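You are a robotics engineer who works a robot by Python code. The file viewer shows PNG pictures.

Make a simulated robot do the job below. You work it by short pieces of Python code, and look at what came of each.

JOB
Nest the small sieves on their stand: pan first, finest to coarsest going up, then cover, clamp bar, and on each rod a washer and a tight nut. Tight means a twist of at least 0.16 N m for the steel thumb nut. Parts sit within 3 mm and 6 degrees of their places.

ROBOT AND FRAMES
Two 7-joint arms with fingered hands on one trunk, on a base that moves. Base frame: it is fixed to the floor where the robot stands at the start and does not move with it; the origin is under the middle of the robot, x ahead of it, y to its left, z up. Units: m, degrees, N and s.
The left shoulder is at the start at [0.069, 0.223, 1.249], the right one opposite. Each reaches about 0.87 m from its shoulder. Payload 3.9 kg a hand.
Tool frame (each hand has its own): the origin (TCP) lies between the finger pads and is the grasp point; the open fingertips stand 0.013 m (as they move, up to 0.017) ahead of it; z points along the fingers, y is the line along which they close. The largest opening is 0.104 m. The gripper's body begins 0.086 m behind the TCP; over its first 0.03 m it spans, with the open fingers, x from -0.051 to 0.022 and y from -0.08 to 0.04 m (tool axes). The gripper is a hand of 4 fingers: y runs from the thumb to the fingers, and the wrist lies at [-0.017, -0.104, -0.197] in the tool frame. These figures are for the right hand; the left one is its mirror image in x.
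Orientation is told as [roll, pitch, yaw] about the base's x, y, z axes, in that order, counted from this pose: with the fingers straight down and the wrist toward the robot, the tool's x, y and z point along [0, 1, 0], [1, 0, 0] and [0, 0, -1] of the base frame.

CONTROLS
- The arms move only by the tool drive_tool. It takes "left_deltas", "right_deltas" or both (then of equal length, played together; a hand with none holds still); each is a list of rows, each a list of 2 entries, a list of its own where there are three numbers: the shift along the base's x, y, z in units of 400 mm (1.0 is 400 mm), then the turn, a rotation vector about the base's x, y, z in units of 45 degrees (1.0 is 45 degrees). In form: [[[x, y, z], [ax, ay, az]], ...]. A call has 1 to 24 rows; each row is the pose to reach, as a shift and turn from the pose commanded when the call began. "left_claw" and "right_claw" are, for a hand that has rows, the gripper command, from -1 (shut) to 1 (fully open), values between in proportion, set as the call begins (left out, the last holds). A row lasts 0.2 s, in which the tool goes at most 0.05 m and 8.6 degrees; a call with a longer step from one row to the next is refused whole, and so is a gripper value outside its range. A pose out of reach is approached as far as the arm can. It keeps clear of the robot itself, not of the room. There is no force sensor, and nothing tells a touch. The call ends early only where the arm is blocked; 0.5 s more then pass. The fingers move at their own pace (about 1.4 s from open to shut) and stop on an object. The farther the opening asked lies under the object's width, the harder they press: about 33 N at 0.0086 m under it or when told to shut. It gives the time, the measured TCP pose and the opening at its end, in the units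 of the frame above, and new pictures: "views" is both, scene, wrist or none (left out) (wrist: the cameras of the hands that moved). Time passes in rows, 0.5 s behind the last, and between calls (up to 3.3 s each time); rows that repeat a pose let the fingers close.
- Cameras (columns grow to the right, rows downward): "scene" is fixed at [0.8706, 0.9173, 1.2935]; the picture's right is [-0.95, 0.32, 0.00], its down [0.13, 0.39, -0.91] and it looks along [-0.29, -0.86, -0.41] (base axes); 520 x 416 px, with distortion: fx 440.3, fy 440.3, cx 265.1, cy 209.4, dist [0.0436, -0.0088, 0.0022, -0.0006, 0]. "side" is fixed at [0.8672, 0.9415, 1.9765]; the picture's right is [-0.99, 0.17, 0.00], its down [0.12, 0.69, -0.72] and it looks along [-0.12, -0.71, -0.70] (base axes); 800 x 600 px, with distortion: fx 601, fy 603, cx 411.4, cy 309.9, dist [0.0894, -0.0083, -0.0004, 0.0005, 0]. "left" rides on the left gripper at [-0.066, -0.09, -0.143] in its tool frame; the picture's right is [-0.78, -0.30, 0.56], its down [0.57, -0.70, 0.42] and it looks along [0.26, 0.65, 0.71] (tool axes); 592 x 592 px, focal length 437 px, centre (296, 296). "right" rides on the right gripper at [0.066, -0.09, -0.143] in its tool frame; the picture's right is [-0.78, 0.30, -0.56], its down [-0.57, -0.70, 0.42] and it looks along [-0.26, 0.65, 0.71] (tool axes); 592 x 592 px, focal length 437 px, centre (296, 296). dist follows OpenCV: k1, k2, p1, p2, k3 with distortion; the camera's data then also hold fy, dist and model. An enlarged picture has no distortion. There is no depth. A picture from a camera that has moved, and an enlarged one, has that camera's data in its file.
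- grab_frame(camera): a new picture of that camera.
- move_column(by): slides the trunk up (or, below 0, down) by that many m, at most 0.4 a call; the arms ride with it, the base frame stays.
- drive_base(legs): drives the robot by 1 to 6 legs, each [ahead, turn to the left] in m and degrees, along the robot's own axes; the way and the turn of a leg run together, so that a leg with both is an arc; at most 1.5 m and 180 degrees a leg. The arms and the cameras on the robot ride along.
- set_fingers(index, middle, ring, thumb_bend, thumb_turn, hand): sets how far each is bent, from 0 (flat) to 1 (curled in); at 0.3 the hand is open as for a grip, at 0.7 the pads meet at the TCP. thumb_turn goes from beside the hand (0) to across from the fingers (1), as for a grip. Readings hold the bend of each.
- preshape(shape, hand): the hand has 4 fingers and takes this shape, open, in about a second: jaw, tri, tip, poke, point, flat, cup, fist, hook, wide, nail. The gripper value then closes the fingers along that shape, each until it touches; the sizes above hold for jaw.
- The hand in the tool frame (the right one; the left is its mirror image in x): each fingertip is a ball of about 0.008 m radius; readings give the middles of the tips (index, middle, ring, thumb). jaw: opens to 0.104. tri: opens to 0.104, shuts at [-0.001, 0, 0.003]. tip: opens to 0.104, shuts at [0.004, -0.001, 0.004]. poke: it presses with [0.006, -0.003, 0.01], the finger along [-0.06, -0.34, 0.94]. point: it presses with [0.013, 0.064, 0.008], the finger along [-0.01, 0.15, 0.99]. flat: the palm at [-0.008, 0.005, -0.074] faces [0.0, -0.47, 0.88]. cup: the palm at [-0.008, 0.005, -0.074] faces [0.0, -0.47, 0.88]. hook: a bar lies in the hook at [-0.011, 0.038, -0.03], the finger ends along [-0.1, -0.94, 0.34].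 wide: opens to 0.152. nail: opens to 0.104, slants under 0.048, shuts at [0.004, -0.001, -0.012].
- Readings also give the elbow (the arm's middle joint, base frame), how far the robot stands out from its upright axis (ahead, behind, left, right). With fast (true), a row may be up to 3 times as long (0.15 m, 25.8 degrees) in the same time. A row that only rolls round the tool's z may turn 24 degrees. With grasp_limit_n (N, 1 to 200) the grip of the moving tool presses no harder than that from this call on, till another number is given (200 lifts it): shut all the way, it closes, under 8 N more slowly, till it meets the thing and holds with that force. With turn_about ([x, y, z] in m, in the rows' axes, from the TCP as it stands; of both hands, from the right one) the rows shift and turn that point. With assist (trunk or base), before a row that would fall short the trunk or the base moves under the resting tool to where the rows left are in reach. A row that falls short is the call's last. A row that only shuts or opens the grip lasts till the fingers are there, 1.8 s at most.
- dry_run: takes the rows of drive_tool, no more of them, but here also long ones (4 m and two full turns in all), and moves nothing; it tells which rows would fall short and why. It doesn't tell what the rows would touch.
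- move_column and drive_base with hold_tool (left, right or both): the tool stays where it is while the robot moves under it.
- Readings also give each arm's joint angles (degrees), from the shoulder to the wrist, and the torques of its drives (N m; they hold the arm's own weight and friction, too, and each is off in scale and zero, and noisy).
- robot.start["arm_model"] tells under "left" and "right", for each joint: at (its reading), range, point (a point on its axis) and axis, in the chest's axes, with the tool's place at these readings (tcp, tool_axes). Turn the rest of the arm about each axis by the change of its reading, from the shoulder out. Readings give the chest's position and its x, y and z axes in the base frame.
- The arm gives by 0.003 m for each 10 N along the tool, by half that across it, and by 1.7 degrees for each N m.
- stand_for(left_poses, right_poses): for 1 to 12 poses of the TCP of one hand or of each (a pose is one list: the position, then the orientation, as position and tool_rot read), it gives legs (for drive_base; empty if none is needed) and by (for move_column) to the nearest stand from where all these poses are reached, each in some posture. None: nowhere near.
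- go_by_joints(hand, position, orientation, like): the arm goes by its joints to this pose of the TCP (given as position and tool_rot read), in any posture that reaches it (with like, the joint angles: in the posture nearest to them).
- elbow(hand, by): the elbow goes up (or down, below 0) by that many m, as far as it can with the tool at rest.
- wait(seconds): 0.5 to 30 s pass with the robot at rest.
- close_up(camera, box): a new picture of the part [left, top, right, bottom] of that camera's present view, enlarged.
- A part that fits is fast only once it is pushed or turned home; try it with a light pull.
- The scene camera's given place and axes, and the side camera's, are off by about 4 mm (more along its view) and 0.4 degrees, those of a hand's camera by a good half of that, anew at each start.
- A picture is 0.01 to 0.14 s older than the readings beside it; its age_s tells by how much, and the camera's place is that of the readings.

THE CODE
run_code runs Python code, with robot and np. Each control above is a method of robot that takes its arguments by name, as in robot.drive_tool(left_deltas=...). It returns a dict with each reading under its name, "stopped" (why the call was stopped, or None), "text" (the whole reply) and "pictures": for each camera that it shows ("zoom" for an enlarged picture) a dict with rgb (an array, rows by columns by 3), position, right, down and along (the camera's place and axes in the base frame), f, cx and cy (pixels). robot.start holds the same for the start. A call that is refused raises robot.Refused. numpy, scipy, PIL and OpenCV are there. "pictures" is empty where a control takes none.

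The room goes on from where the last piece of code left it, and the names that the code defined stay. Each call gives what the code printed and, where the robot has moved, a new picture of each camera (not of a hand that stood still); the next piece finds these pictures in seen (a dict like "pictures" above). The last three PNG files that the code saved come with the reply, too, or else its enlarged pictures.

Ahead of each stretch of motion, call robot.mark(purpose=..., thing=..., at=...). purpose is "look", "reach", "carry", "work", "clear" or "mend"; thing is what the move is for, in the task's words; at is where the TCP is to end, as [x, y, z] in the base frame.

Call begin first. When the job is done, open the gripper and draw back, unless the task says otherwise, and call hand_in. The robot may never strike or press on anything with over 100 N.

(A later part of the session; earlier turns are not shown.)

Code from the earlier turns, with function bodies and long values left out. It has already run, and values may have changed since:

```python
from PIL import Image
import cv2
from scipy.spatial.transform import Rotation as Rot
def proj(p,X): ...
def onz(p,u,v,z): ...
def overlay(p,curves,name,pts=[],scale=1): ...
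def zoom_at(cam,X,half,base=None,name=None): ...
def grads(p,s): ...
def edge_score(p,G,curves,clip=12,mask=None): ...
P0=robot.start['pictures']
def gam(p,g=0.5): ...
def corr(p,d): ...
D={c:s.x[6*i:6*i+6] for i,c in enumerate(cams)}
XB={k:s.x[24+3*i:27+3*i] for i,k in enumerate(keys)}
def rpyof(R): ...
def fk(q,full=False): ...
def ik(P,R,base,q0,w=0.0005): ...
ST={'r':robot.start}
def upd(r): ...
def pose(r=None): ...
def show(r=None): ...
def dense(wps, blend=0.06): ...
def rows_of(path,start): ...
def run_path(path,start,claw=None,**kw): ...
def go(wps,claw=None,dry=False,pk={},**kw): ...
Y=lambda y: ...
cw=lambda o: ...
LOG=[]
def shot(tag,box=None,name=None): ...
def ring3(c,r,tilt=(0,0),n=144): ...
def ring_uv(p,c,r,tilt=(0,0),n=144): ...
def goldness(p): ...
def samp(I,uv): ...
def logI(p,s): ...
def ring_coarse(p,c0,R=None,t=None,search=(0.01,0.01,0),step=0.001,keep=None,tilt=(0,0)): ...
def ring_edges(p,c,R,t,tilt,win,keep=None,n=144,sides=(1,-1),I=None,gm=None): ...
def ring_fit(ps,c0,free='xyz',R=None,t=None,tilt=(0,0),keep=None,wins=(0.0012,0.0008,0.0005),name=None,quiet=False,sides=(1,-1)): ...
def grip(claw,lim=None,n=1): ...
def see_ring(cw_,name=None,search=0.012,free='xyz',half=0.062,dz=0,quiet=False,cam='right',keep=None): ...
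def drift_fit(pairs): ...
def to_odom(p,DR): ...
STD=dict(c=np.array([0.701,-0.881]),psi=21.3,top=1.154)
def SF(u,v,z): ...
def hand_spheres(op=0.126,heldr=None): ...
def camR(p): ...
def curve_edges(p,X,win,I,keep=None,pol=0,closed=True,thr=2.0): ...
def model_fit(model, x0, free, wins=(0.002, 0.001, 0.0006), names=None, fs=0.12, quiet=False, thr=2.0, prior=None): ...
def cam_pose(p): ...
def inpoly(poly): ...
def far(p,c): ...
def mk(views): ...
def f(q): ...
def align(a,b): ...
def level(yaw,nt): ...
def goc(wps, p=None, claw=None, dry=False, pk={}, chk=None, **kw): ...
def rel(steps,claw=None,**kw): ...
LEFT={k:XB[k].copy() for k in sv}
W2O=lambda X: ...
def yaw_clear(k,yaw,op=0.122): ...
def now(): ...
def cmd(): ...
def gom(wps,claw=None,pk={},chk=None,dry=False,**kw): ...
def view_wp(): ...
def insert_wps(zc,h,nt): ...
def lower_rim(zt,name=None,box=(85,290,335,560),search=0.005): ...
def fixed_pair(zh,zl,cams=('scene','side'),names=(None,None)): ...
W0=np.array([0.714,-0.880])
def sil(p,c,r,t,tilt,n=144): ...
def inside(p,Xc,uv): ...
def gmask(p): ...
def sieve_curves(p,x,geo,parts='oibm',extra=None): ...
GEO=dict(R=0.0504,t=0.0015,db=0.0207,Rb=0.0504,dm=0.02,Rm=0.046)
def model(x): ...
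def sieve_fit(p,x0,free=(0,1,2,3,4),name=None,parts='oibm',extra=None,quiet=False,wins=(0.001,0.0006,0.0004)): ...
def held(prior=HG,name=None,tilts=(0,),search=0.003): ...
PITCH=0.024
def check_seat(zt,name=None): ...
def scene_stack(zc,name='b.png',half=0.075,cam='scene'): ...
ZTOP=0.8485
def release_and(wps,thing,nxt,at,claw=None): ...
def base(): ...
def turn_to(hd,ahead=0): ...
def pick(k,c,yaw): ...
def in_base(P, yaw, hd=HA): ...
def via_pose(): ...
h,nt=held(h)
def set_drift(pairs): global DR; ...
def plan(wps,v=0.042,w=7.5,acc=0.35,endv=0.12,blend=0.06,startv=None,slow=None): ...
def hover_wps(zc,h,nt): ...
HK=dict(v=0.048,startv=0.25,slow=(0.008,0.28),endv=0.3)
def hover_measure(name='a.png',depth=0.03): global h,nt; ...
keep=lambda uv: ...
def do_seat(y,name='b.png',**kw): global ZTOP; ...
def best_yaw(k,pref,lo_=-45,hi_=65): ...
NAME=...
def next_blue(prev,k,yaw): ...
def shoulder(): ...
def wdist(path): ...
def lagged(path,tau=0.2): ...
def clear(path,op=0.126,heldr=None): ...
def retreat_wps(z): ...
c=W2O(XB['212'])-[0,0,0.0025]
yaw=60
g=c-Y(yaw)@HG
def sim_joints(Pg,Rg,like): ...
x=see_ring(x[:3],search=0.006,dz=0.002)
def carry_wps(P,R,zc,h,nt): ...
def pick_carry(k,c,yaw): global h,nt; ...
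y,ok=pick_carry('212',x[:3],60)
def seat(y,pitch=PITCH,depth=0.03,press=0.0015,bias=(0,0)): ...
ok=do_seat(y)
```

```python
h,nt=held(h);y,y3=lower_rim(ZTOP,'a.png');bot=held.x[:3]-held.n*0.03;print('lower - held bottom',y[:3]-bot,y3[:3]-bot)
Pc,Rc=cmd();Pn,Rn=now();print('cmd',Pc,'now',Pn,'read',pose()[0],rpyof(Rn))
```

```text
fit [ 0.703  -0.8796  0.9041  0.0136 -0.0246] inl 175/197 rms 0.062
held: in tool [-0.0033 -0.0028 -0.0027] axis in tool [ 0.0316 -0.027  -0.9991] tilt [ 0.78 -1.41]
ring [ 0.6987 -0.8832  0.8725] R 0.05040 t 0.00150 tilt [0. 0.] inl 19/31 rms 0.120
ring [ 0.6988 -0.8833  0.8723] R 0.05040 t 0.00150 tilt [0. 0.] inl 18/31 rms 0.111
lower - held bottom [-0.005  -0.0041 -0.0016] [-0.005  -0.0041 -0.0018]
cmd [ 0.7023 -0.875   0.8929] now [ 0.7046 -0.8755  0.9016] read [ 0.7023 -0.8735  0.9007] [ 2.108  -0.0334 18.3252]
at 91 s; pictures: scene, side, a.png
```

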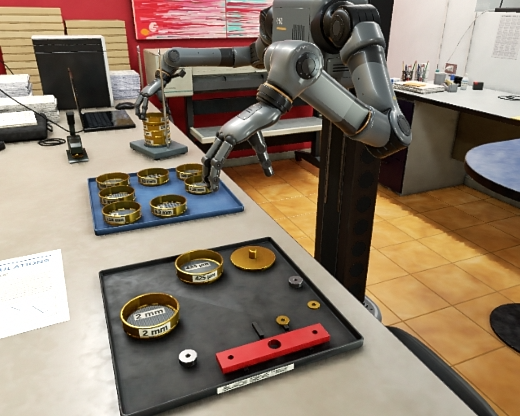

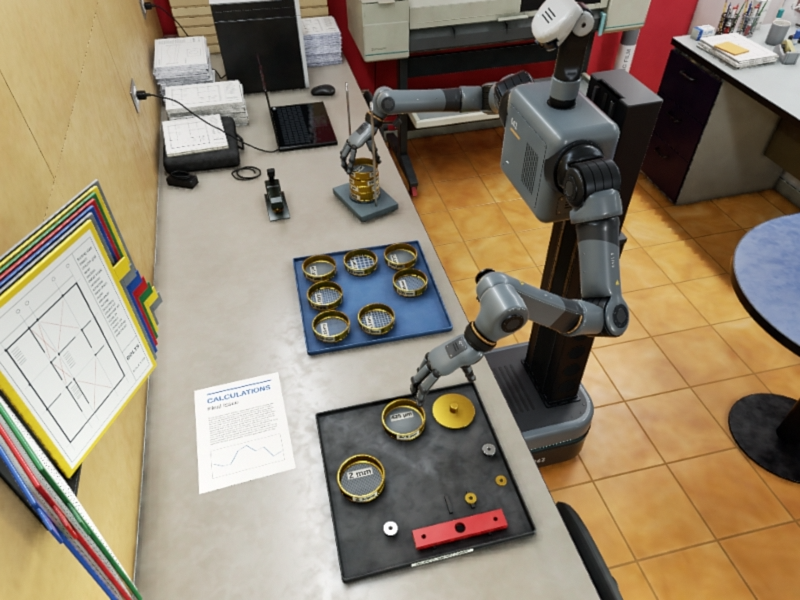

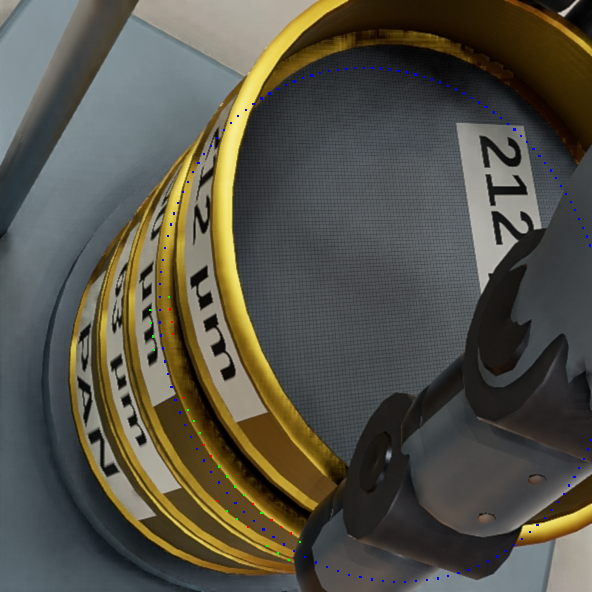

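```python
robot.mark(purpose='mend',thing='212 µm sieve',at=list(map(float,SF(0,0,ZTOP+0.021))))
d=np.array([-0.0008,-0.0022,0.0155]);rv=np.array([-0.5,0.3,0])
r=rel([(0,0,0.004),(0,0,0.010),(*(d[:2]*0.5),0.014,*(rv*.5)),(*d,*rv)]);show()
y,ok=hover_measure();print('cmd',cmd()[0],'now',now()[0])
r=upd(robot.wait(seconds=0.5));show()
y,ok=hover_measure();print('cmd',cmd()[0],'now',now()[0])
```

```text
t 92.3 pos [0.7021, -0.8776, 0.908] rot [2.2, 1.2, 18.3] open 0.0971 base [0.2308, -0.3555, 5.1] chest z 1.2464
  q [-24.0, 61.0, 22.6, 100.9, 80.8, -59.5, -24.5] elbow [0.2779, -0.8289, 1.123] bend [0.33, 0.34, 0.4, 0.32, 0.97]
fit [ 0.7018 -0.8805  0.9107 -0.0141 -0.0006] inl 156/191 rms 0.059
held: in tool [-0.003  -0.0027 -0.0021] axis in tool [ 0.0529 -0.0163 -0.9985] tilt [-0.81 -0.03]
ring [ 0.7019 -0.879   0.8725] R 0.05040 t 0.00150 tilt [0. 0.] inl 55/58 rms 0.083
ring [ 0.7014 -0.8789  0.8744] R 0.05040 t 0.00150 tilt [0. 0.] inl 53/55 rms 0.086
lower - held bottom [ 0.0001  0.0019 -0.0082] [-0.0004  0.002  -0.0064]
cmd [ 0.7016 -0.8769  0.9086] now [ 0.7033 -0.8767  0.9087]
t 92.8 pos [0.702, -0.8776, 0.9081] rot [2.3, 1.0, 18.3] open 0.0968 base [0.2308, -0.3555, 5.0] chest z 1.2465
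  q [-24.0, 61.0, 22.6, 100.9, 80.8, -59.5, -24.5] elbow [0.2753, -0.8275, 1.1235] bend [0.33, 0.34, 0.39, 0.32, 0.98]
fit [ 0.7017 -0.8804  0.9109 -0.0145 -0.001 ] inl 153/186 rms 0.061
held: in tool [-0.003  -0.0027 -0.0021] axis in tool [ 0.0532 -0.0162 -0.9985] tilt [-0.83 -0.06]
ring [ 0.702  -0.8789  0.8725] R 0.05040 t 0.00150 tilt [0. 0.] inl 54/56 rms 0.085
ring [ 0.7014 -0.8788  0.8744] R 0.05040 t 0.00150 tilt [0. 0.] inl 54/56 rms 0.087
lower - held bottom [ 0.0002  0.002  -0.0084] [-0.0003  0.0021 -0.0065]
cmd [ 0.7017 -0.8768  0.9085] now [ 0.7033 -0.8766  0.9088]
at 93 s; pictures: scene, right, side, a.png
```

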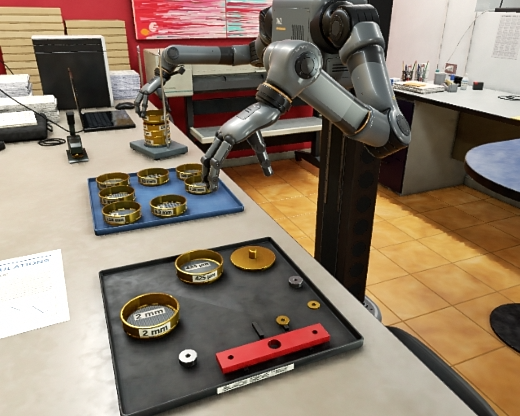

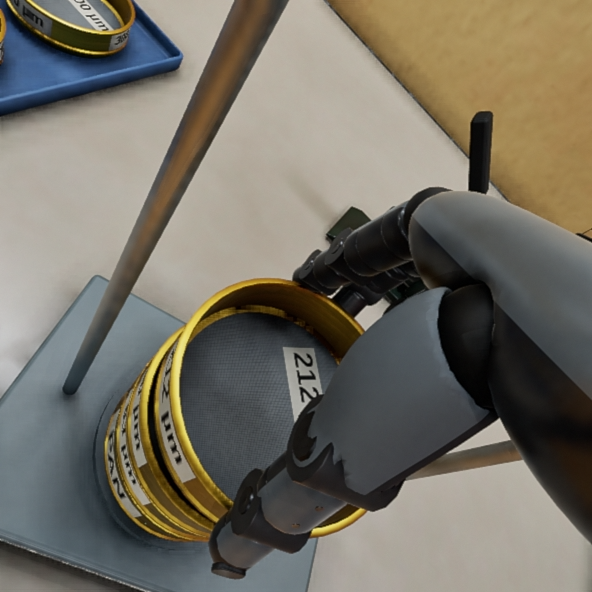

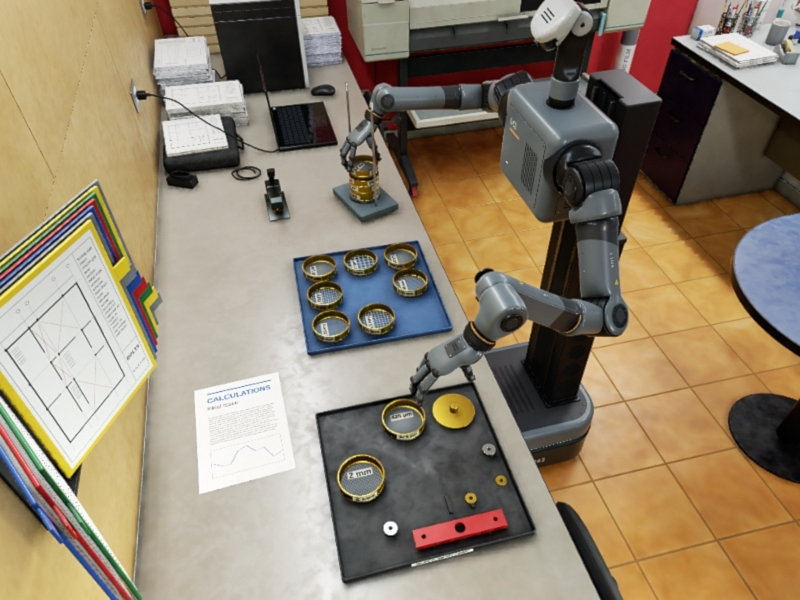

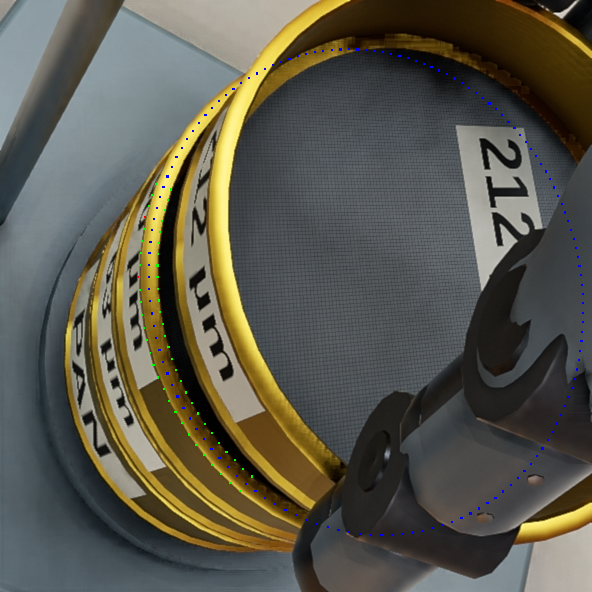

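```python
def lower_rim(zt,name=None,box=(85,290,335,560),search=0.005):
    p=shot('lower',list(box));hx=held.x
    uvh,_,_=ring_uv(p,hx[:3]-held.n*0.021,0.0538,hx[5:]);uvr,_,_=ring_uv(p,hx[:3],0.0538,hx[5:])
    hull=cv2.convexHull(np.vstack([uvh,uvr]).astype(np.float32))[:,0]
    ins=inpoly(hull);keep=lambda uv:~ins(uv)
    c,s=ring_coarse(p,np.r_[0.5*(hx[:2]+STD['c']),zt],search=(search,search,0),step=0.0007,keep=keep)
    y=ring_fit(p,c,'xy',keep=keep,quiet=True,t=GEO['t']);yi=ring_fit(p,y[:3],'xy',keep=keep,sides=(-1,),wins=(0.0006,0.0004),t=GEO['t'],name=name);n=ring_fit.inl
    y3=ring_fit(p,yi[:3],'xyz',keep=keep,sides=(-1,),wins=(0.0005,0.0004),t=GEO['t'],quiet=True);ring_fit.inl=n
    return yi,y3
def hover_measure(name='a.png',depth=0.03):
    global h,nt
    h,nt=held(h);y,y3=lower_rim(ZTOP,name);bot=held.x[:3]-held.n*depth
    print('lower - held bottom',y[:3]-bot,y3[:3]-bot);ok=ring_fit.inl>=24 and abs(y3[2]-y[2])<0.004
    y=y*0.7+y3*0.3;hover_measure.d=y[:3]-bot
    return y,ok
y,ok=hover_measure(None);d=hover_measure.d
r=rel([(d[0]*.7,d[1]*.7,-0.0003),(d[0],d[1],-0.001)]);show()
y,ok=hover_measure();print(ok)
z=zoom_at('scene',np.r_[W0,ZTOP+0.015],0.05,corr(P0['scene'],D['scene']));Image.fromarray(gam(z,0.7)['rgb']).resize((1040,834),Image.BICUBIC).save('b.png')
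```

```text
fit [ 0.7017 -0.8804  0.9109 -0.0137 -0.0012] inl 157/192 rms 0.058
held: in tool [-0.003  -0.0027 -0.0021] axis in tool [ 0.0525 -0.0165 -0.9985] tilt [-0.79 -0.07]
ring [ 0.7021 -0.879   0.8725] R 0.05040 t 0.00143 tilt [0. 0.] inl 33/33 rms 0.032
lower - held bottom [ 0.0003  0.0019 -0.0084] [ 0.0003  0.0019 -0.0085]
t 93.7 pos [0.7008, -0.8742, 0.9073] rot [2.3, 1.0, 18.3] open 0.0977 base [0.2308, -0.3555, 5.0] chest z 1.2465
  q [-24.3, 60.7, 22.4, 101.6, 80.4, -59.2, -24.0] elbow [0.2742, -0.8286, 1.1233] bend [0.33, 0.35, 0.4, 0.32, 0.98]
fit [ 0.6994 -0.8785  0.9099 -0.0349 -0.0023] inl 166/193 rms 0.061
held: in tool [-0.0035 -0.0035 -0.0017] axis in tool [ 0.0728 -0.0106 -0.9973] tilt [-2.   -0.13]
ring [ 0.6948 -0.8787  0.8725] R 0.05040 t 0.00143 tilt [0. 0.] inl 14/24 rms 0.115
lower - held bottom [-0.0047  0.0008 -0.0074] [-0.0066  0.0014  0.0001]
False
at 94 s; pictures: scene, right, side, a.png, b.png
```

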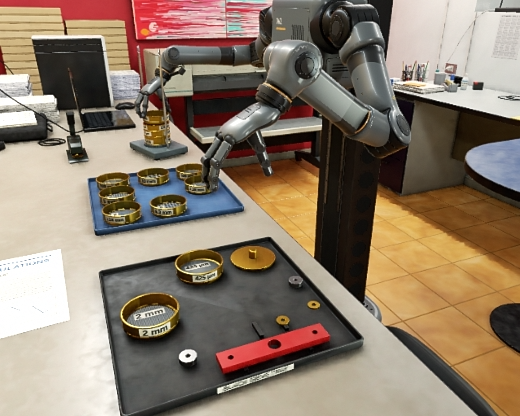

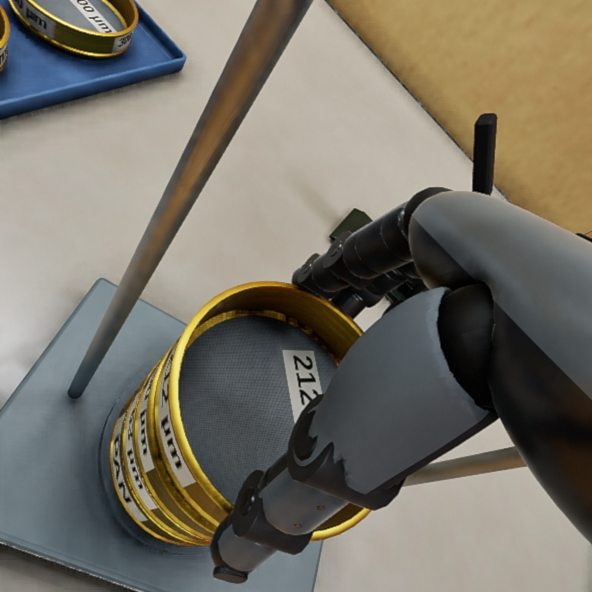

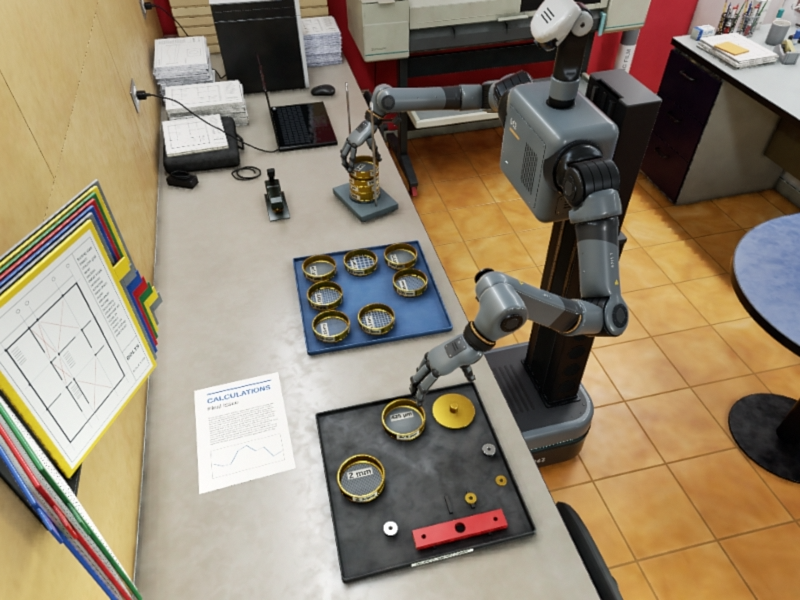

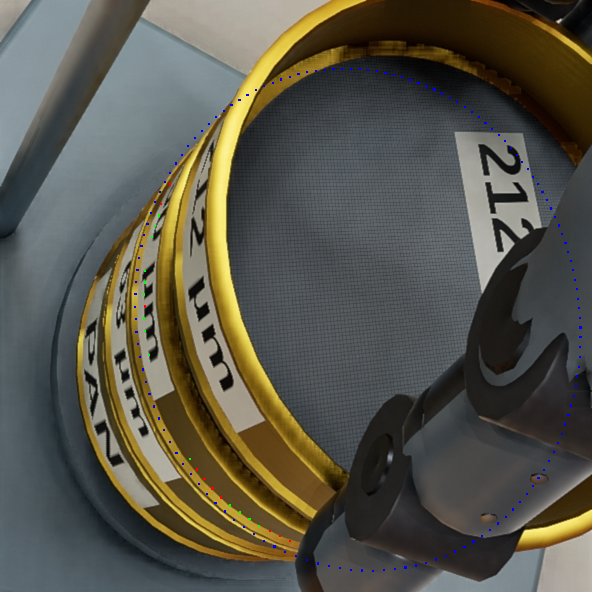

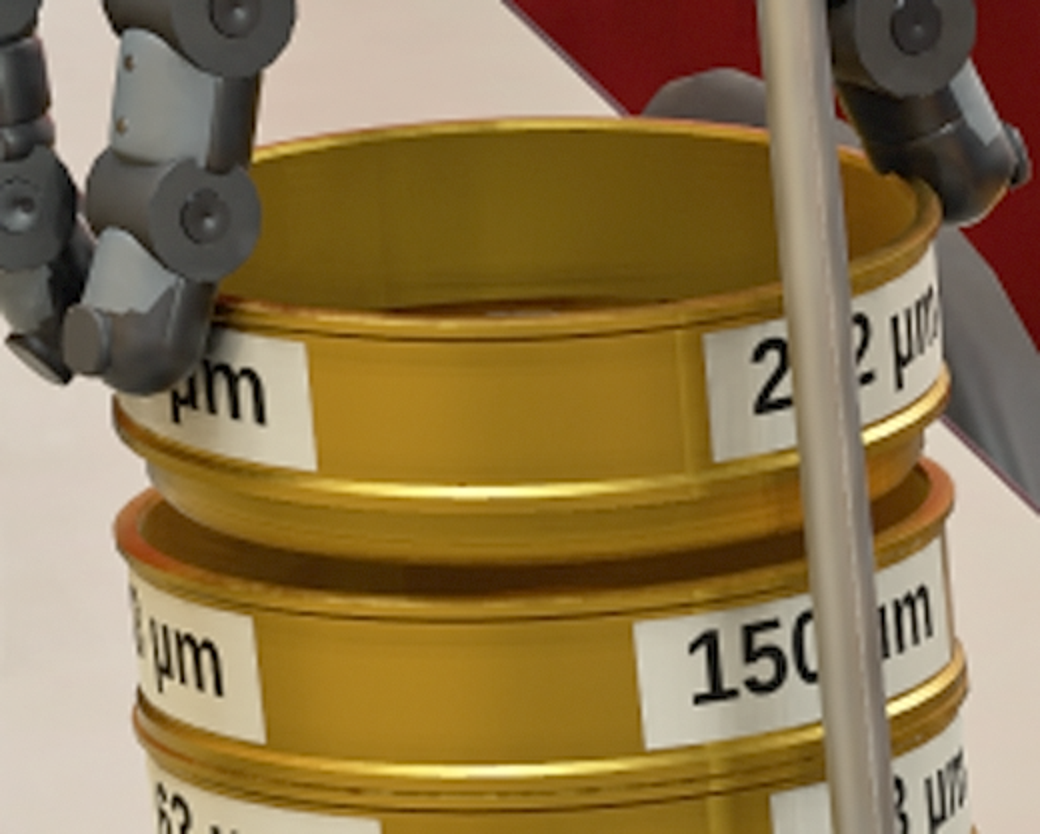

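```python
pls=[p for p in LOG if p['tag']=='lower'][-2:]
def stand_ring(p,name=None):
    c=np.r_[STD['c'],0.7925];gm=cv2.dilate(goldness(p).astype(np.uint8),np.ones((15,15),np.uint8)).astype(float)
    los=(c-p['position'])[:2];los/=np.linalg.norm(los)
    k=lambda uv,X:(samp(gm,uv)<0.1)&(((X-c)[:,:2]@los)<-0.025)&(uv[:,0]<270)
    G=grads(p,1.5);bb=[]
    for dx in np.arange(-0.004,0.0041,0.0005):
        for dy in np.arange(-0.004,0.0041,0.0005):
            X=ring3(c+[dx,dy,0],0.0566,n=240);m=k(proj(p,X),X);X=X[m];X=X[np.argsort(np.arctan2(*(-(X-c)[:,1::-1]).T))]
            bb.append((edge_score(p,G,[X,X-[0,0,0.009]],clip=3),c+[dx,dy,0]))
    c1=max(bb,key=lambda t:t[0])[1]
    return model_fit(lambda x:[(p,ring3(x,0.0566,n=240),k,True)],c1,[0,1],wins=(0.001,0.0006),thr=0.6,names=[name] if name else None)
s0=stand_ring(pls[0],'a.png');s1=stand_ring(pls[1],'b.png')
low=np.array([0.7021,-0.879,0.8725])+(s1-s0);bot=held.x[:3]-held.n*0.03
print('lower',low,'lower-bottom',low-bot)
p=pls[1];hx=held.x
uvh,_,_=ring_uv(p,hx[:3]-held.n*0.021,0.0525,hx[5:]);ins=inpoly(cv2.convexHull(np.vstack([uvh,ring_uv(p,hx[:3],0.0538,hx[5:])[0]]).astype(np.float32))[:,0])
yo=ring_fit(p,low,'xy',keep=lambda uv:~ins(uv),sides=(1,),wins=(0.0007,0.0004),t=GEO['t'],name='c.png');print(yo[:3]-bot)
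```

```text
fit [ 0.7027 -0.8804  0.7925] inl 59/82 rms 0.117
fit [ 0.7011 -0.8815  0.7925] inl 56/75 rms 0.108
lower [ 0.7005 -0.8802  0.8725] lower-bottom [ 0.001  -0.0006 -0.0074]
ring [ 0.7007 -0.8796  0.8725] R 0.05040 t 0.00143 tilt [0. 0.] inl 30/30 rms 0.091
[ 0.0012 -0.0001 -0.0074]
at 94 s; pictures: a.png, b.png, c.png
```

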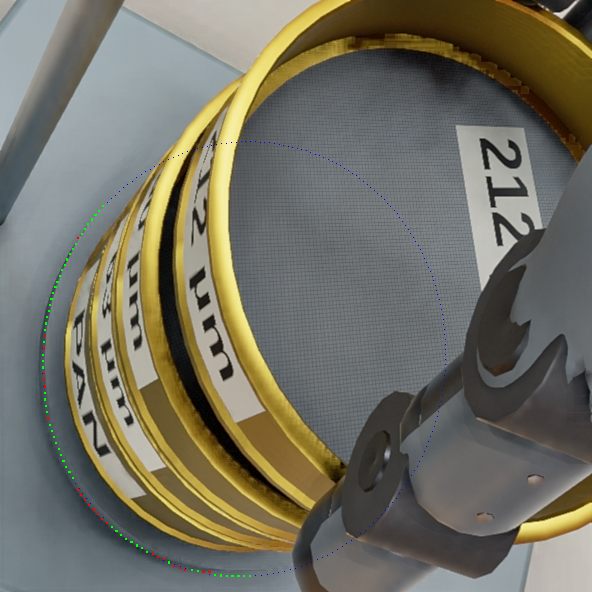

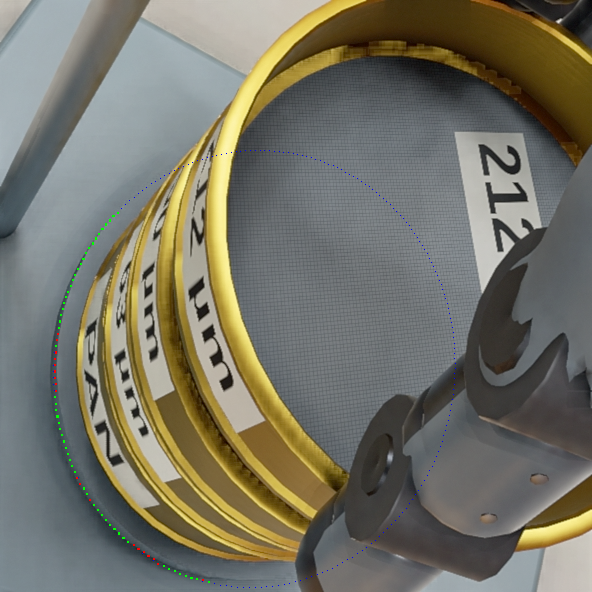

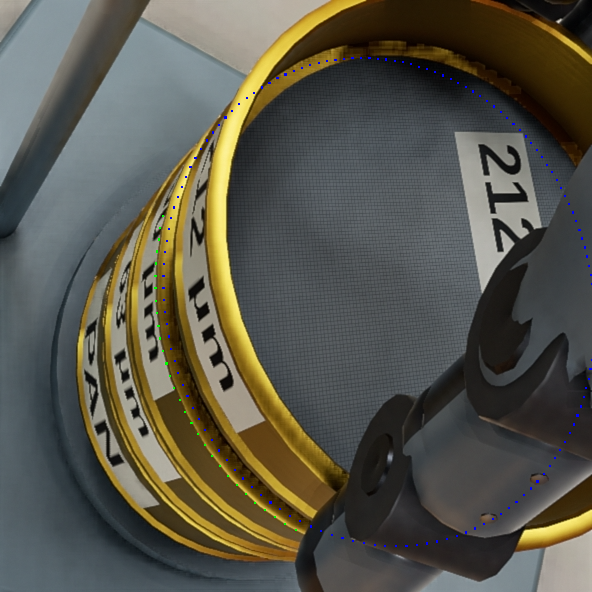

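```python
robot.mark(purpose='carry',thing='212 µm sieve',at=list(map(float,SF(0,0,ZTOP+0.021))))
d=(0.0009,-0.0003)
r=rel([(*d,-0.002),(*d,-0.0055),(*d,-0.0095),(*d,-0.013),(*d,-0.0146)]);show()
def seated(name='b.png'):
    global ZTOP
    hh,_=held(h);c=held.x[:3];tilt=np.degrees(np.linalg.norm(held.x[5:]))
    print('slip',hh-h,'rim',c,'expected z',round(ZTOP+PITCH,4),'tilt',round(tilt,2),'tq',ST['r']['right_joint torques'])
    scene_stack(ZTOP+0.005,name,0.06)
    ok=abs(c[2]-ZTOP-PITCH)<0.0028 and tilt<1.6
    if ok:ZTOP+=PITCH;STD['c']=0.6*STD['c']+0.4*c[:2]
    return ok
print(seated())
```

```text
t 95.2 pos [0.7024, -0.8754, 0.8942] rot [2.3, 0.9, 18.3] open 0.0999 base [0.2308, -0.3555, 5.0] chest z 1.2465
  q [-23.1, 60.1, 20.8, 99.8, 80.2, -58.3, -25.3] elbow [0.279, -0.8231, 1.1183] bend [0.33, 0.35, 0.4, 0.29, 0.97]
fit [ 0.7006 -0.8796  0.898  -0.0045  0.0051] inl 175/194 rms 0.070
held: in tool [-0.0033 -0.0035 -0.0019] axis in tool [ 0.0427 -0.0102 -0.999 ] tilt [-0.26  0.29]
slip [ 0.0002 -0.0001 -0.0002] rim [ 0.7006 -0.8796  0.898 ] expected z 0.8965 tilt 0.39 tq [3.55, 12.97, 9.26, 3.58, -0.56, 0.44, -0.11]
True
at 95 s; pictures: scene, right, side, b.png
```

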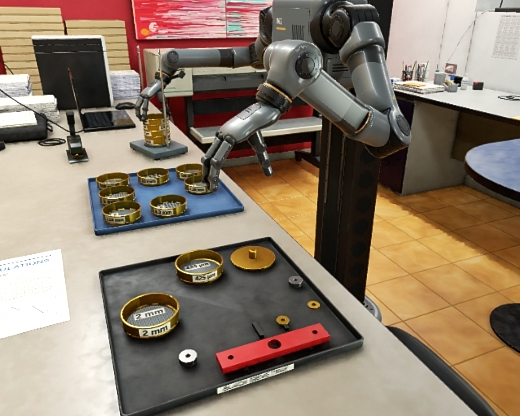

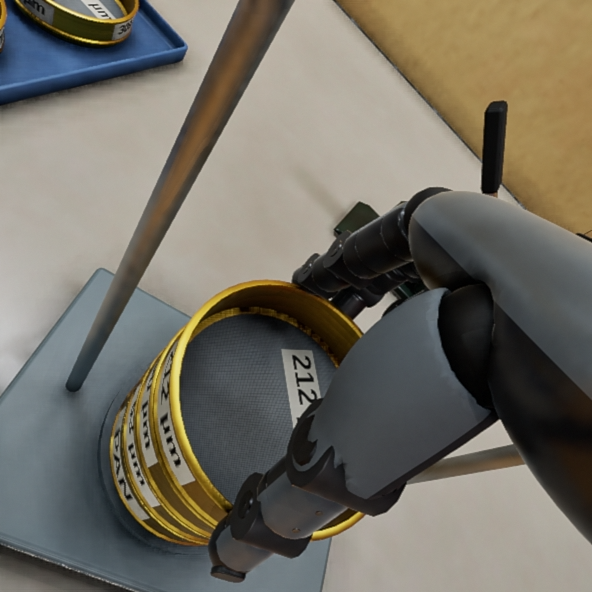

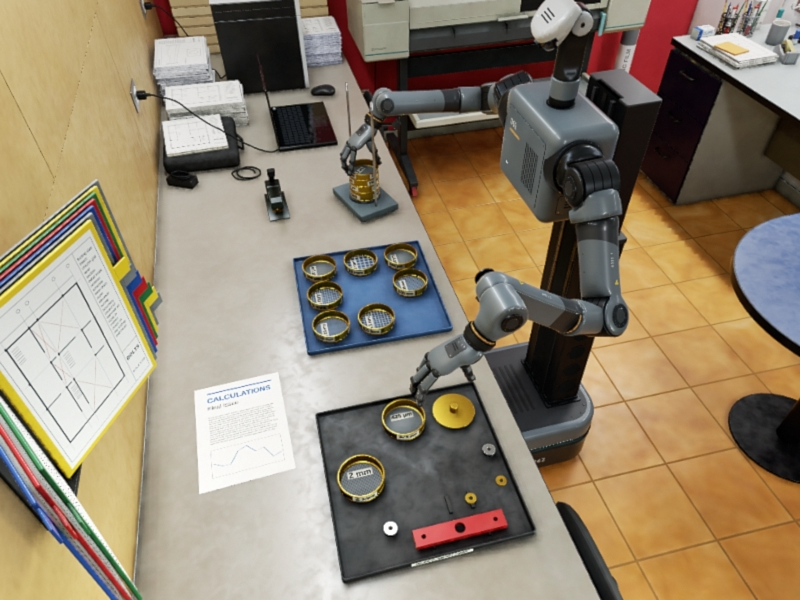

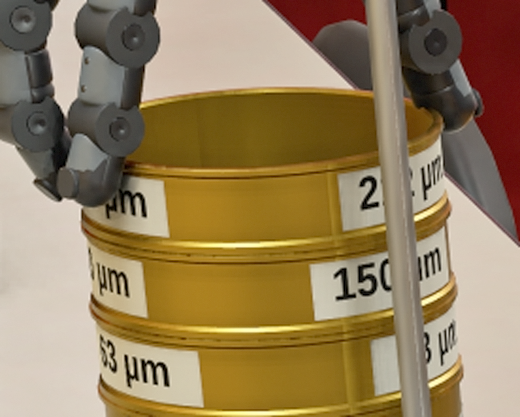

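```python
HG=np.array([0.0003,-0.003,-0.0048])
NG=np.array([0,np.sin(np.radians(1.5)),-np.cos(np.radians(1.5))])   # the sieve's axis in the tool at the grip: thumb side deeper
G=lambda yaw:level(yaw,NG)
print((G(0)@np.array([0,-0.06,0]))[2])
def retreat_to(k_xy,z):
    W=retreat_wps(z)
    return W if (k_xy[1]>-0.47 and k_xy[0]<0.72) else W[:3]+[((0.66,-0.64,0.86),Y(48),0.1)]
def next_blue(prev,k,yaw):
    c=W2O(XB[k])-[0,0,0.002];g=c-G(yaw)@HG
    release_and(retreat_to(c,ZTOP-0.003)+[(g+[0,0,0.045],G(yaw))],NAME[prev]+' sieve',NAME[k]+' sieve',g);show()
    x=see_ring(c,name='a.png',search=0.008,dz=0.002);print(x[:3]-c);return x[:3]
yaw=best_yaw('300',45);c=next_blue('212','300',yaw)
```

```text
-0.001570616898472389
300 yaw 45.0 clear 0.0222
rod clearance 0.0208 lagged 0.0212 min wrist dist 0.36
t 100.8 pos [0.8938, -0.5215, 0.8281] rot [-0.2, -1.0, 45.3] open 0.1213 base [0.2308, -0.3555, 5.0] chest z 1.2469
  q [26.4, 34.5, -24.6, 80.9, 54.7, -56.8, -21.7] elbow [0.4883, -0.6912, 1.0436] bend [0.25, 0.25, 0.24, 0.0, 0.97]
ring [ 0.8913 -0.5223  0.7877] R 0.05040 t 0.00150 tilt [0. 0.] inl 192/205 rms 0.071
[0.0006 0.0019 0.0001]
at 101 s; pictures: scene, right, side, a.png
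```

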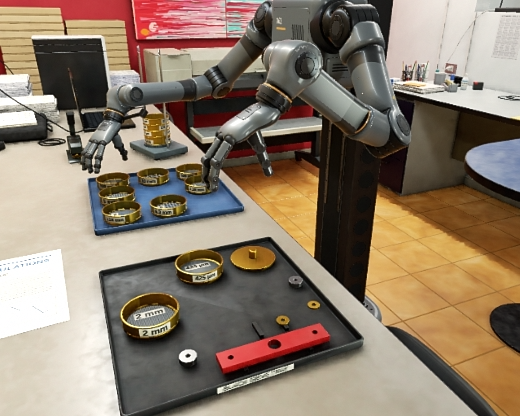

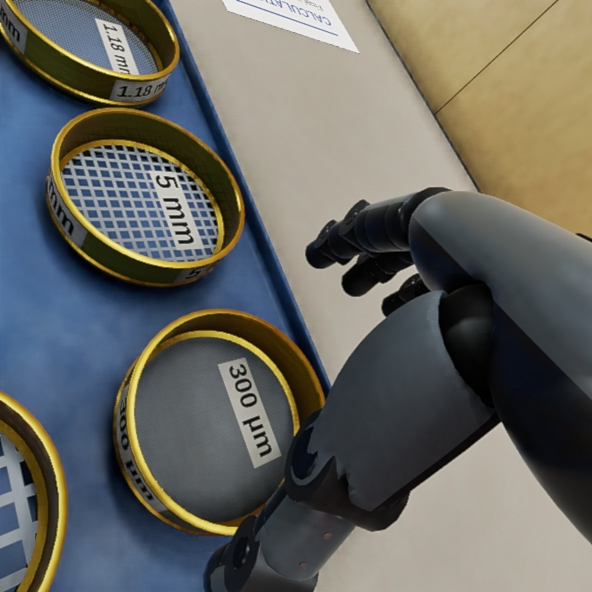

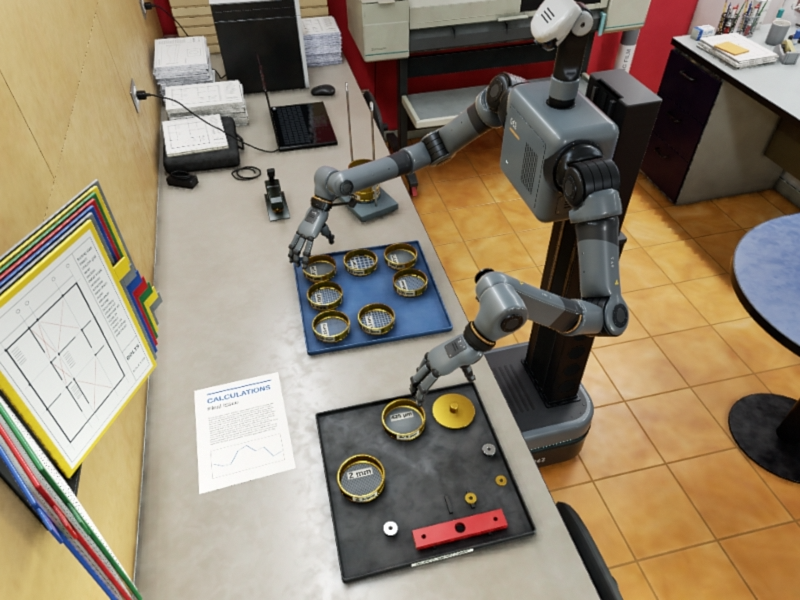

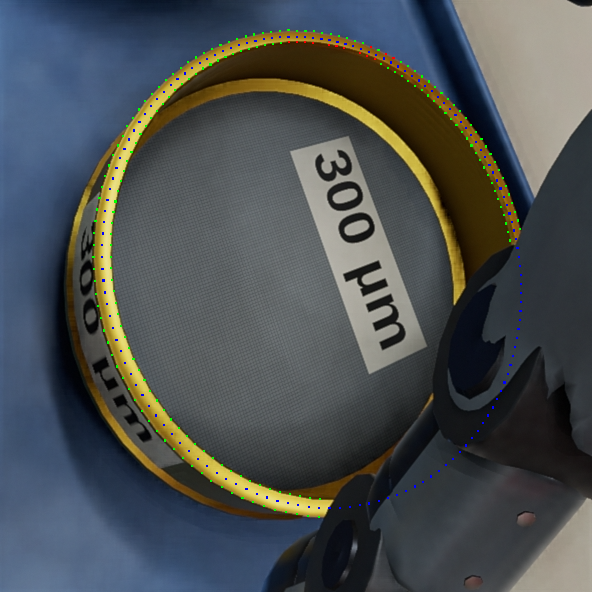

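```python
def pick(k,c,yaw):
    off=0.5*(cmd()[0]-now()[0]);off[2]*=0.5
    g=c-G(yaw)@HG+[0,0,-0.0008]+off
    gom([(g+[0,0,0.024],G(yaw),0.008),(g,G(yaw))],pk=dict(v=0.02))
    r=grip(-1,18,n=2);print('grip',r['right_opening'],r['right_bend'])
    LEFT.pop(k,None);return held(HG)
HOV=0.041
def carry_wps(P,R,zc,h,nt):
    Rp=level(STD['psi']-3,nt);W=[(P+[0,0,0.062],R,0.025)]
    if P[1]>-0.47 and P[0]<0.72:W.append(((0.675,-0.56,0.865),Y(50),0.1))
    elif P[0]>0.72:W.append(((0.66,-0.63,0.87),Y(48),0.1))
    return W+[(SF(-0.135,0.135,max(0.5*zc+0.43,0.87)),Y(36),0.07),(SF(-0.145,-0.003,zc+0.014)-Rp@h,level(STD['psi']-1,nt),0.06),(SF(0,0,zc+0.008)-Rp@h,Rp,0.009),(SF(0,0,zc)-Rp@h,Rp)]
def predict(h,nt):
    n=np.array([-0.01,nt[1]*0.7,-1]);return np.array([h[0]-0.0008,-0.003,h[2]+0.001]),n/np.linalg.norm(n)
def pick_carry(k,c,yaw):
    global h,nt
    h,nt=pick(k,c,yaw)
    assert abs(h[2]+0.0048)<0.003 and np.linalg.norm(nt[:2])<0.06
    robot.mark(purpose='carry',thing=NAME[k]+' sieve',at=list(map(float,SF(0,0,ZTOP+0.021))))
    gom(carry_wps(*cmd(),ZTOP+HOV,*predict(h,nt)),pk=HK,chk=(0.104,0.053,0.012));show()
    print('cmd-now',cmd()[0]-now()[0])
    return hover_measure()
y,ok=pick_carry('300',c,yaw);print(ok)
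```

```text
grip 0.1004 [0.31, 0.34, 0.37, 0.3, 0.98]
fit [ 0.8925 -0.5211  0.7878 -0.0004  0.0006] inl 183/190 rms 0.057
held: in tool [ 0.0009 -0.0026 -0.0038] axis in tool [ 0.0016  0.0264 -0.9996] tilt [-0.02  0.03]
rod clearance 0.0204 lagged 0.0208 min wrist dist 0.35
t 108.9 pos [0.7046, -0.8805, 0.9365] rot [-0.5, -1.2, 18.7] open 0.0154 base [0.2308, -0.3555, 5.0] chest z 1.2495
  q [-26.9, 61.6, 26.3, 104.2, 80.9, -58.3, -24.4] elbow [0.2672, -0.8327, 1.1294] bend [0.65, 0.7, 0.67, 0.61, 1.0]
cmd-now [-0.0013  0.0002 -0.0015]
fit [ 0.7109 -0.8839  0.8917  0.071   0.4294] inl 68/88 rms 0.090
held: in tool [-0.0052  0.0036  0.0449] axis in tool [-0.2066  0.3908 -0.897 ] tilt [ 4.07 24.6 ]
ring [ 0.7015 -0.8802  0.8965] R 0.05040 t 0.00143 tilt [0. 0.] inl 52/54 rms 0.086
lower - held bottom [0.0031 0.0016 0.032 ] [0.0031 0.0016 0.0321]
True
at 109 s; pictures: scene, right, side, a.png
```

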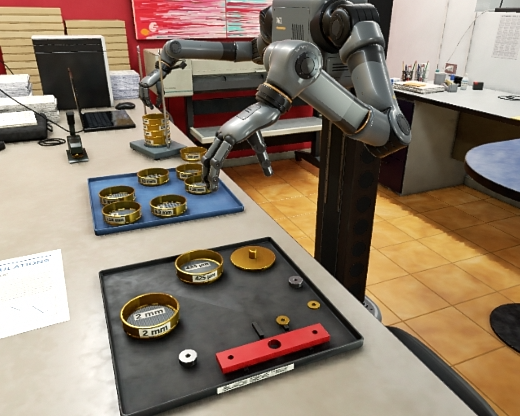

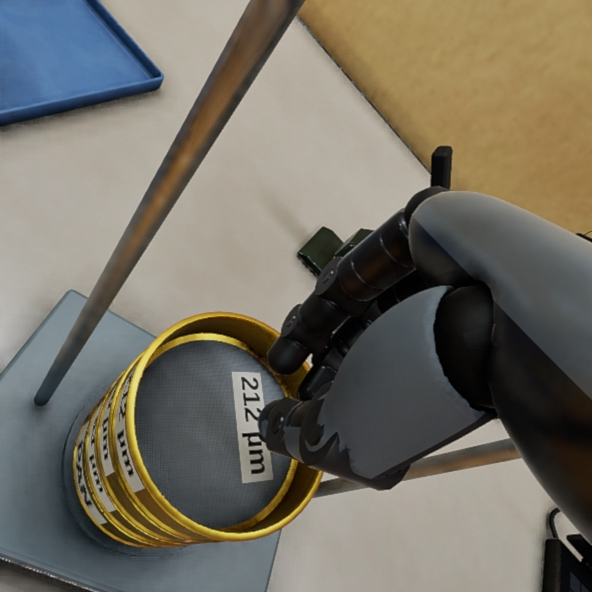

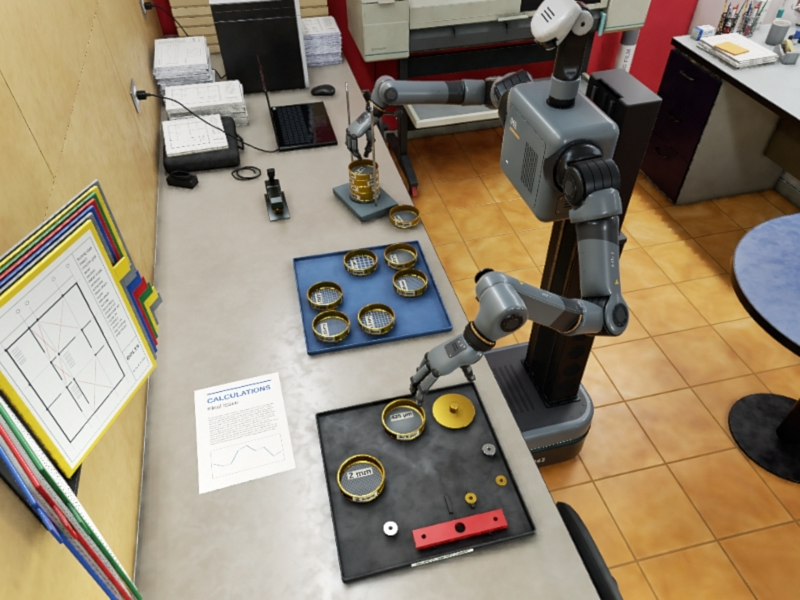

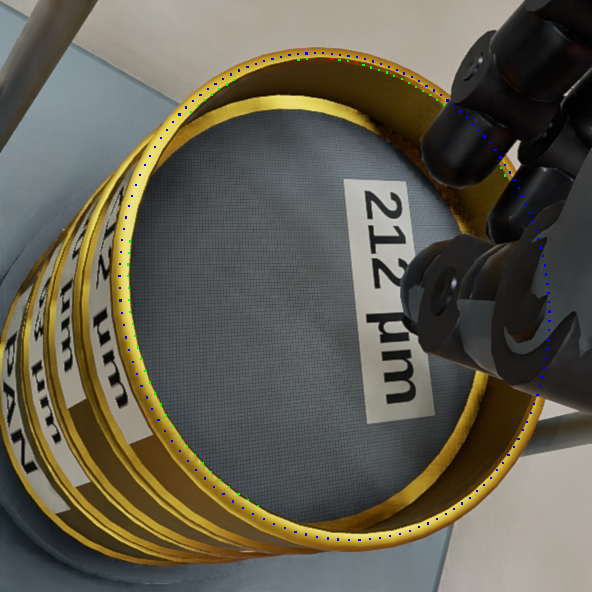

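```python
sd=corr(P0['side'],D['side']);sc=corr(P0['scene'],D['scene'])
c0=onz(sd,404,212,0.783);print(c0)
for cam,nm in (('side','a.png'),('scene','b.png')):
    z=corr(zoom_at(cam,c0-[0,0,0.01],0.085,corr(P0[cam],D[cam])),D[cam])
    cc,s=ring_coarse(z,c0,search=(0.012,0.02,0));a=ring_fit(z,cc,'xy',wins=(0.0015,0.001),name=nm);b=ring_fit(z,a[:3],'xyab',wins=(0.001,))
    if cam=='side':cdrop=a[:3]
print('odom',W2O(cdrop),'table edge x there',0.473-0.094*cdrop[1])
print(ST['r']['right_fingertips'])
```

```text
[ 0.5936 -0.7591  0.783 ]
ring [ 0.5928 -0.7525  0.783 ] R 0.05040 t 0.00150 tilt [0. 0.] inl 142/272 rms 0.127
ring [ 0.5929 -0.7523  0.783 ] R 0.05040 t 0.00150 tilt [-0.   -0.31] inl 155/272 rms 0.136
ring [ 0.5906 -0.7603  0.783 ] R 0.05040 t 0.00150 tilt [0. 0.] inl 116/271 rms 0.130
ring [ 0.5906 -0.7604  0.783 ] R 0.05040 t 0.00150 tilt [-0.08  0.05] inl 119/268 rms 0.119
odom [ 0.5787 -0.754   0.783 ] table edge x there 0.5437340310830316
[[0.0079, 0.0157, 0.004], [-0.0108, 0.0075, 0.0037], [-0.0308, 0.0115, 0.0005], [-0.0002, -0.0211, 0.0037]]
at 109 s; pictures: a.png, b.png
```

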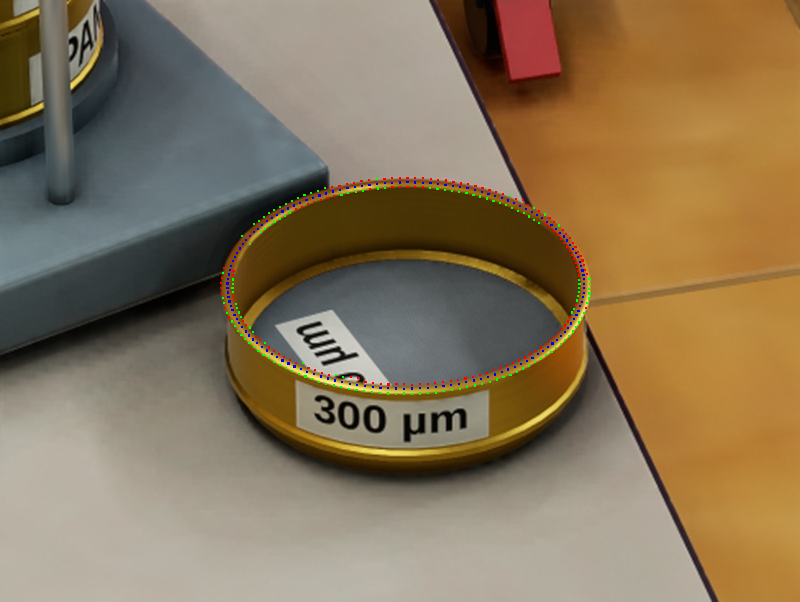

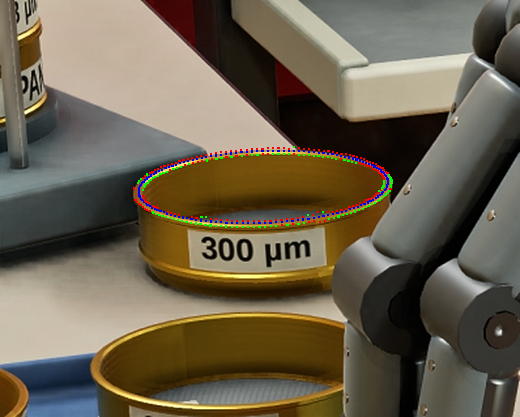

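```python
HP=np.array([-0.007,0.0499,-0.0075]);OP2=0.036
cd=W2O(cdrop)+[0.001,0.001,0.001];yaw=35;g=cd-Y(yaw)@HP
robot.mark(purpose='mend',thing='300 µm sieve',at=list(map(float,g)))
P,R=cmd()
r=gom([(SF(-0.15,0.0,P[2]-0.005),Y(25),0.07),(g+[0,0,0.045],Y(yaw))],claw=cw(OP2),pk=dict(v=0.042),chk=(OP2,None,0.012));show();print(r['right_fingertips'])
x=see_ring(cd,name='a.png',search=0.008,dz=0.002);print(x[:3]-cd)
xs=sieve_fit(see_ring.p,np.r_[x[:3],0,0],free=(0,1,2),name='b.png')
```

```text
rod clearance 0.0233 lagged 0.0233 min wrist dist 0.39
t 112.0 pos [0.5386, -0.7747, 0.8205] rot [0.0, -0.2, 35.0] open 0.0351 base [0.2308, -0.3555, 5.0] chest z 1.2474
  q [-50.3, 40.3, 23.4, 124.1, 77.3, -54.0, -48.1] elbow [0.1373, -0.7566, 1.1093] bend [0.56, 0.56, 0.56, 0.57, 1.0]
[[0.0096, 0.0264, 0.0036], [-0.0113, 0.0266, 0.0042], [-0.032, 0.0261, 0.0009], [-0.0004, -0.0267, 0.0029]]
ring [ 0.5847 -0.7498  0.7836] R 0.05040 t 0.00150 tilt [0. 0.] inl 148/168 rms 0.107
[ 0.0049  0.0032 -0.0004]
fit [ 0.5846 -0.7499  0.7839  0.      0.    ] inl 218/241 rms 0.059
at 112 s; pictures: scene, right, side, a.png, b.png
```

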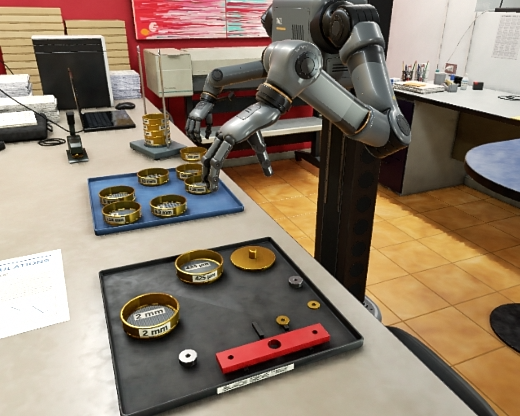

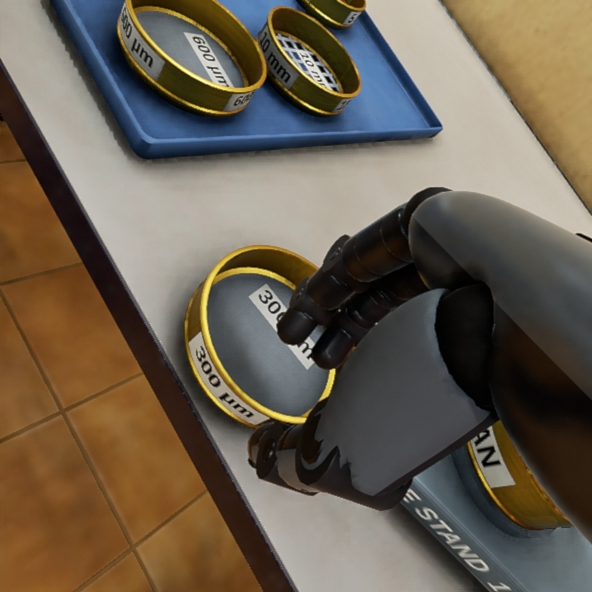

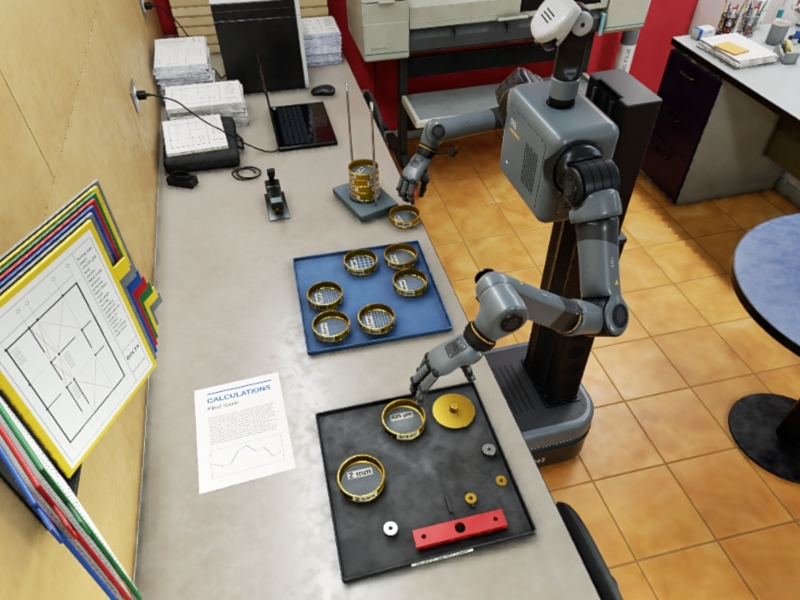

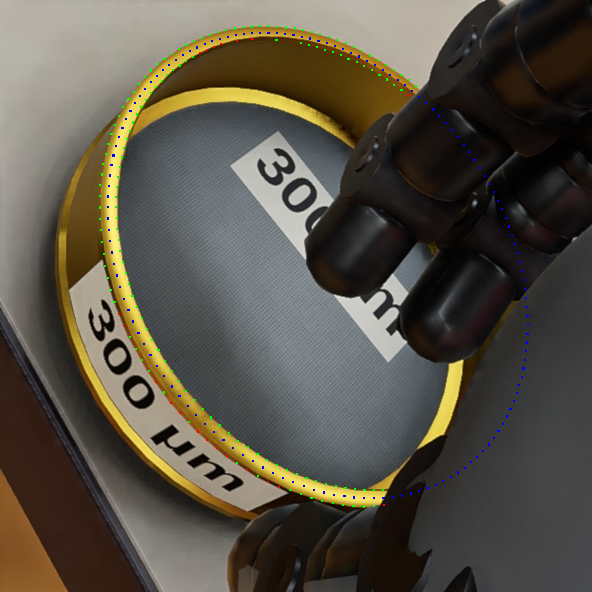

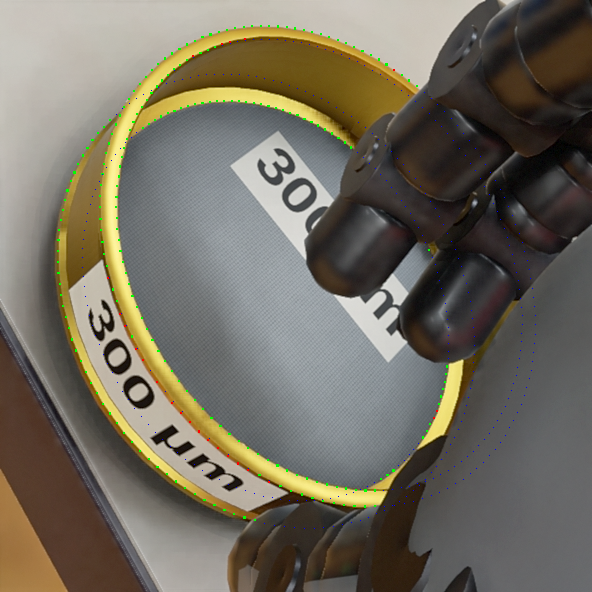

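```python
def ball(p,c,r=0.008,n=60):
    v=c-p['position'];v/=np.linalg.norm(v);a=np.cross(v,[0,0,1.]);a/=np.linalg.norm(a);b=np.cross(v,a);t=np.linspace(0,2*np.pi,n,endpoint=False)
    return c+r*(np.outer(np.cos(t),a)+np.outer(np.sin(t),b))
p=shot('tips',[240,290,400,490]);P,R=cam_pose(p);T=np.array(ST['r']['right_fingertips'])@R.T+P
overlay(gam(p,0.55),[ball(p,t) for t in T],'a.png',scale=2);print(p['f'],proj(p,T)*2)
```

```text
1294.4 [[406.0594 210.3059]
 [612.1514 360.2096]
 [834.83   492.5527]
 [277.494  921.4453]]
at 112 s; pictures: a.png
```

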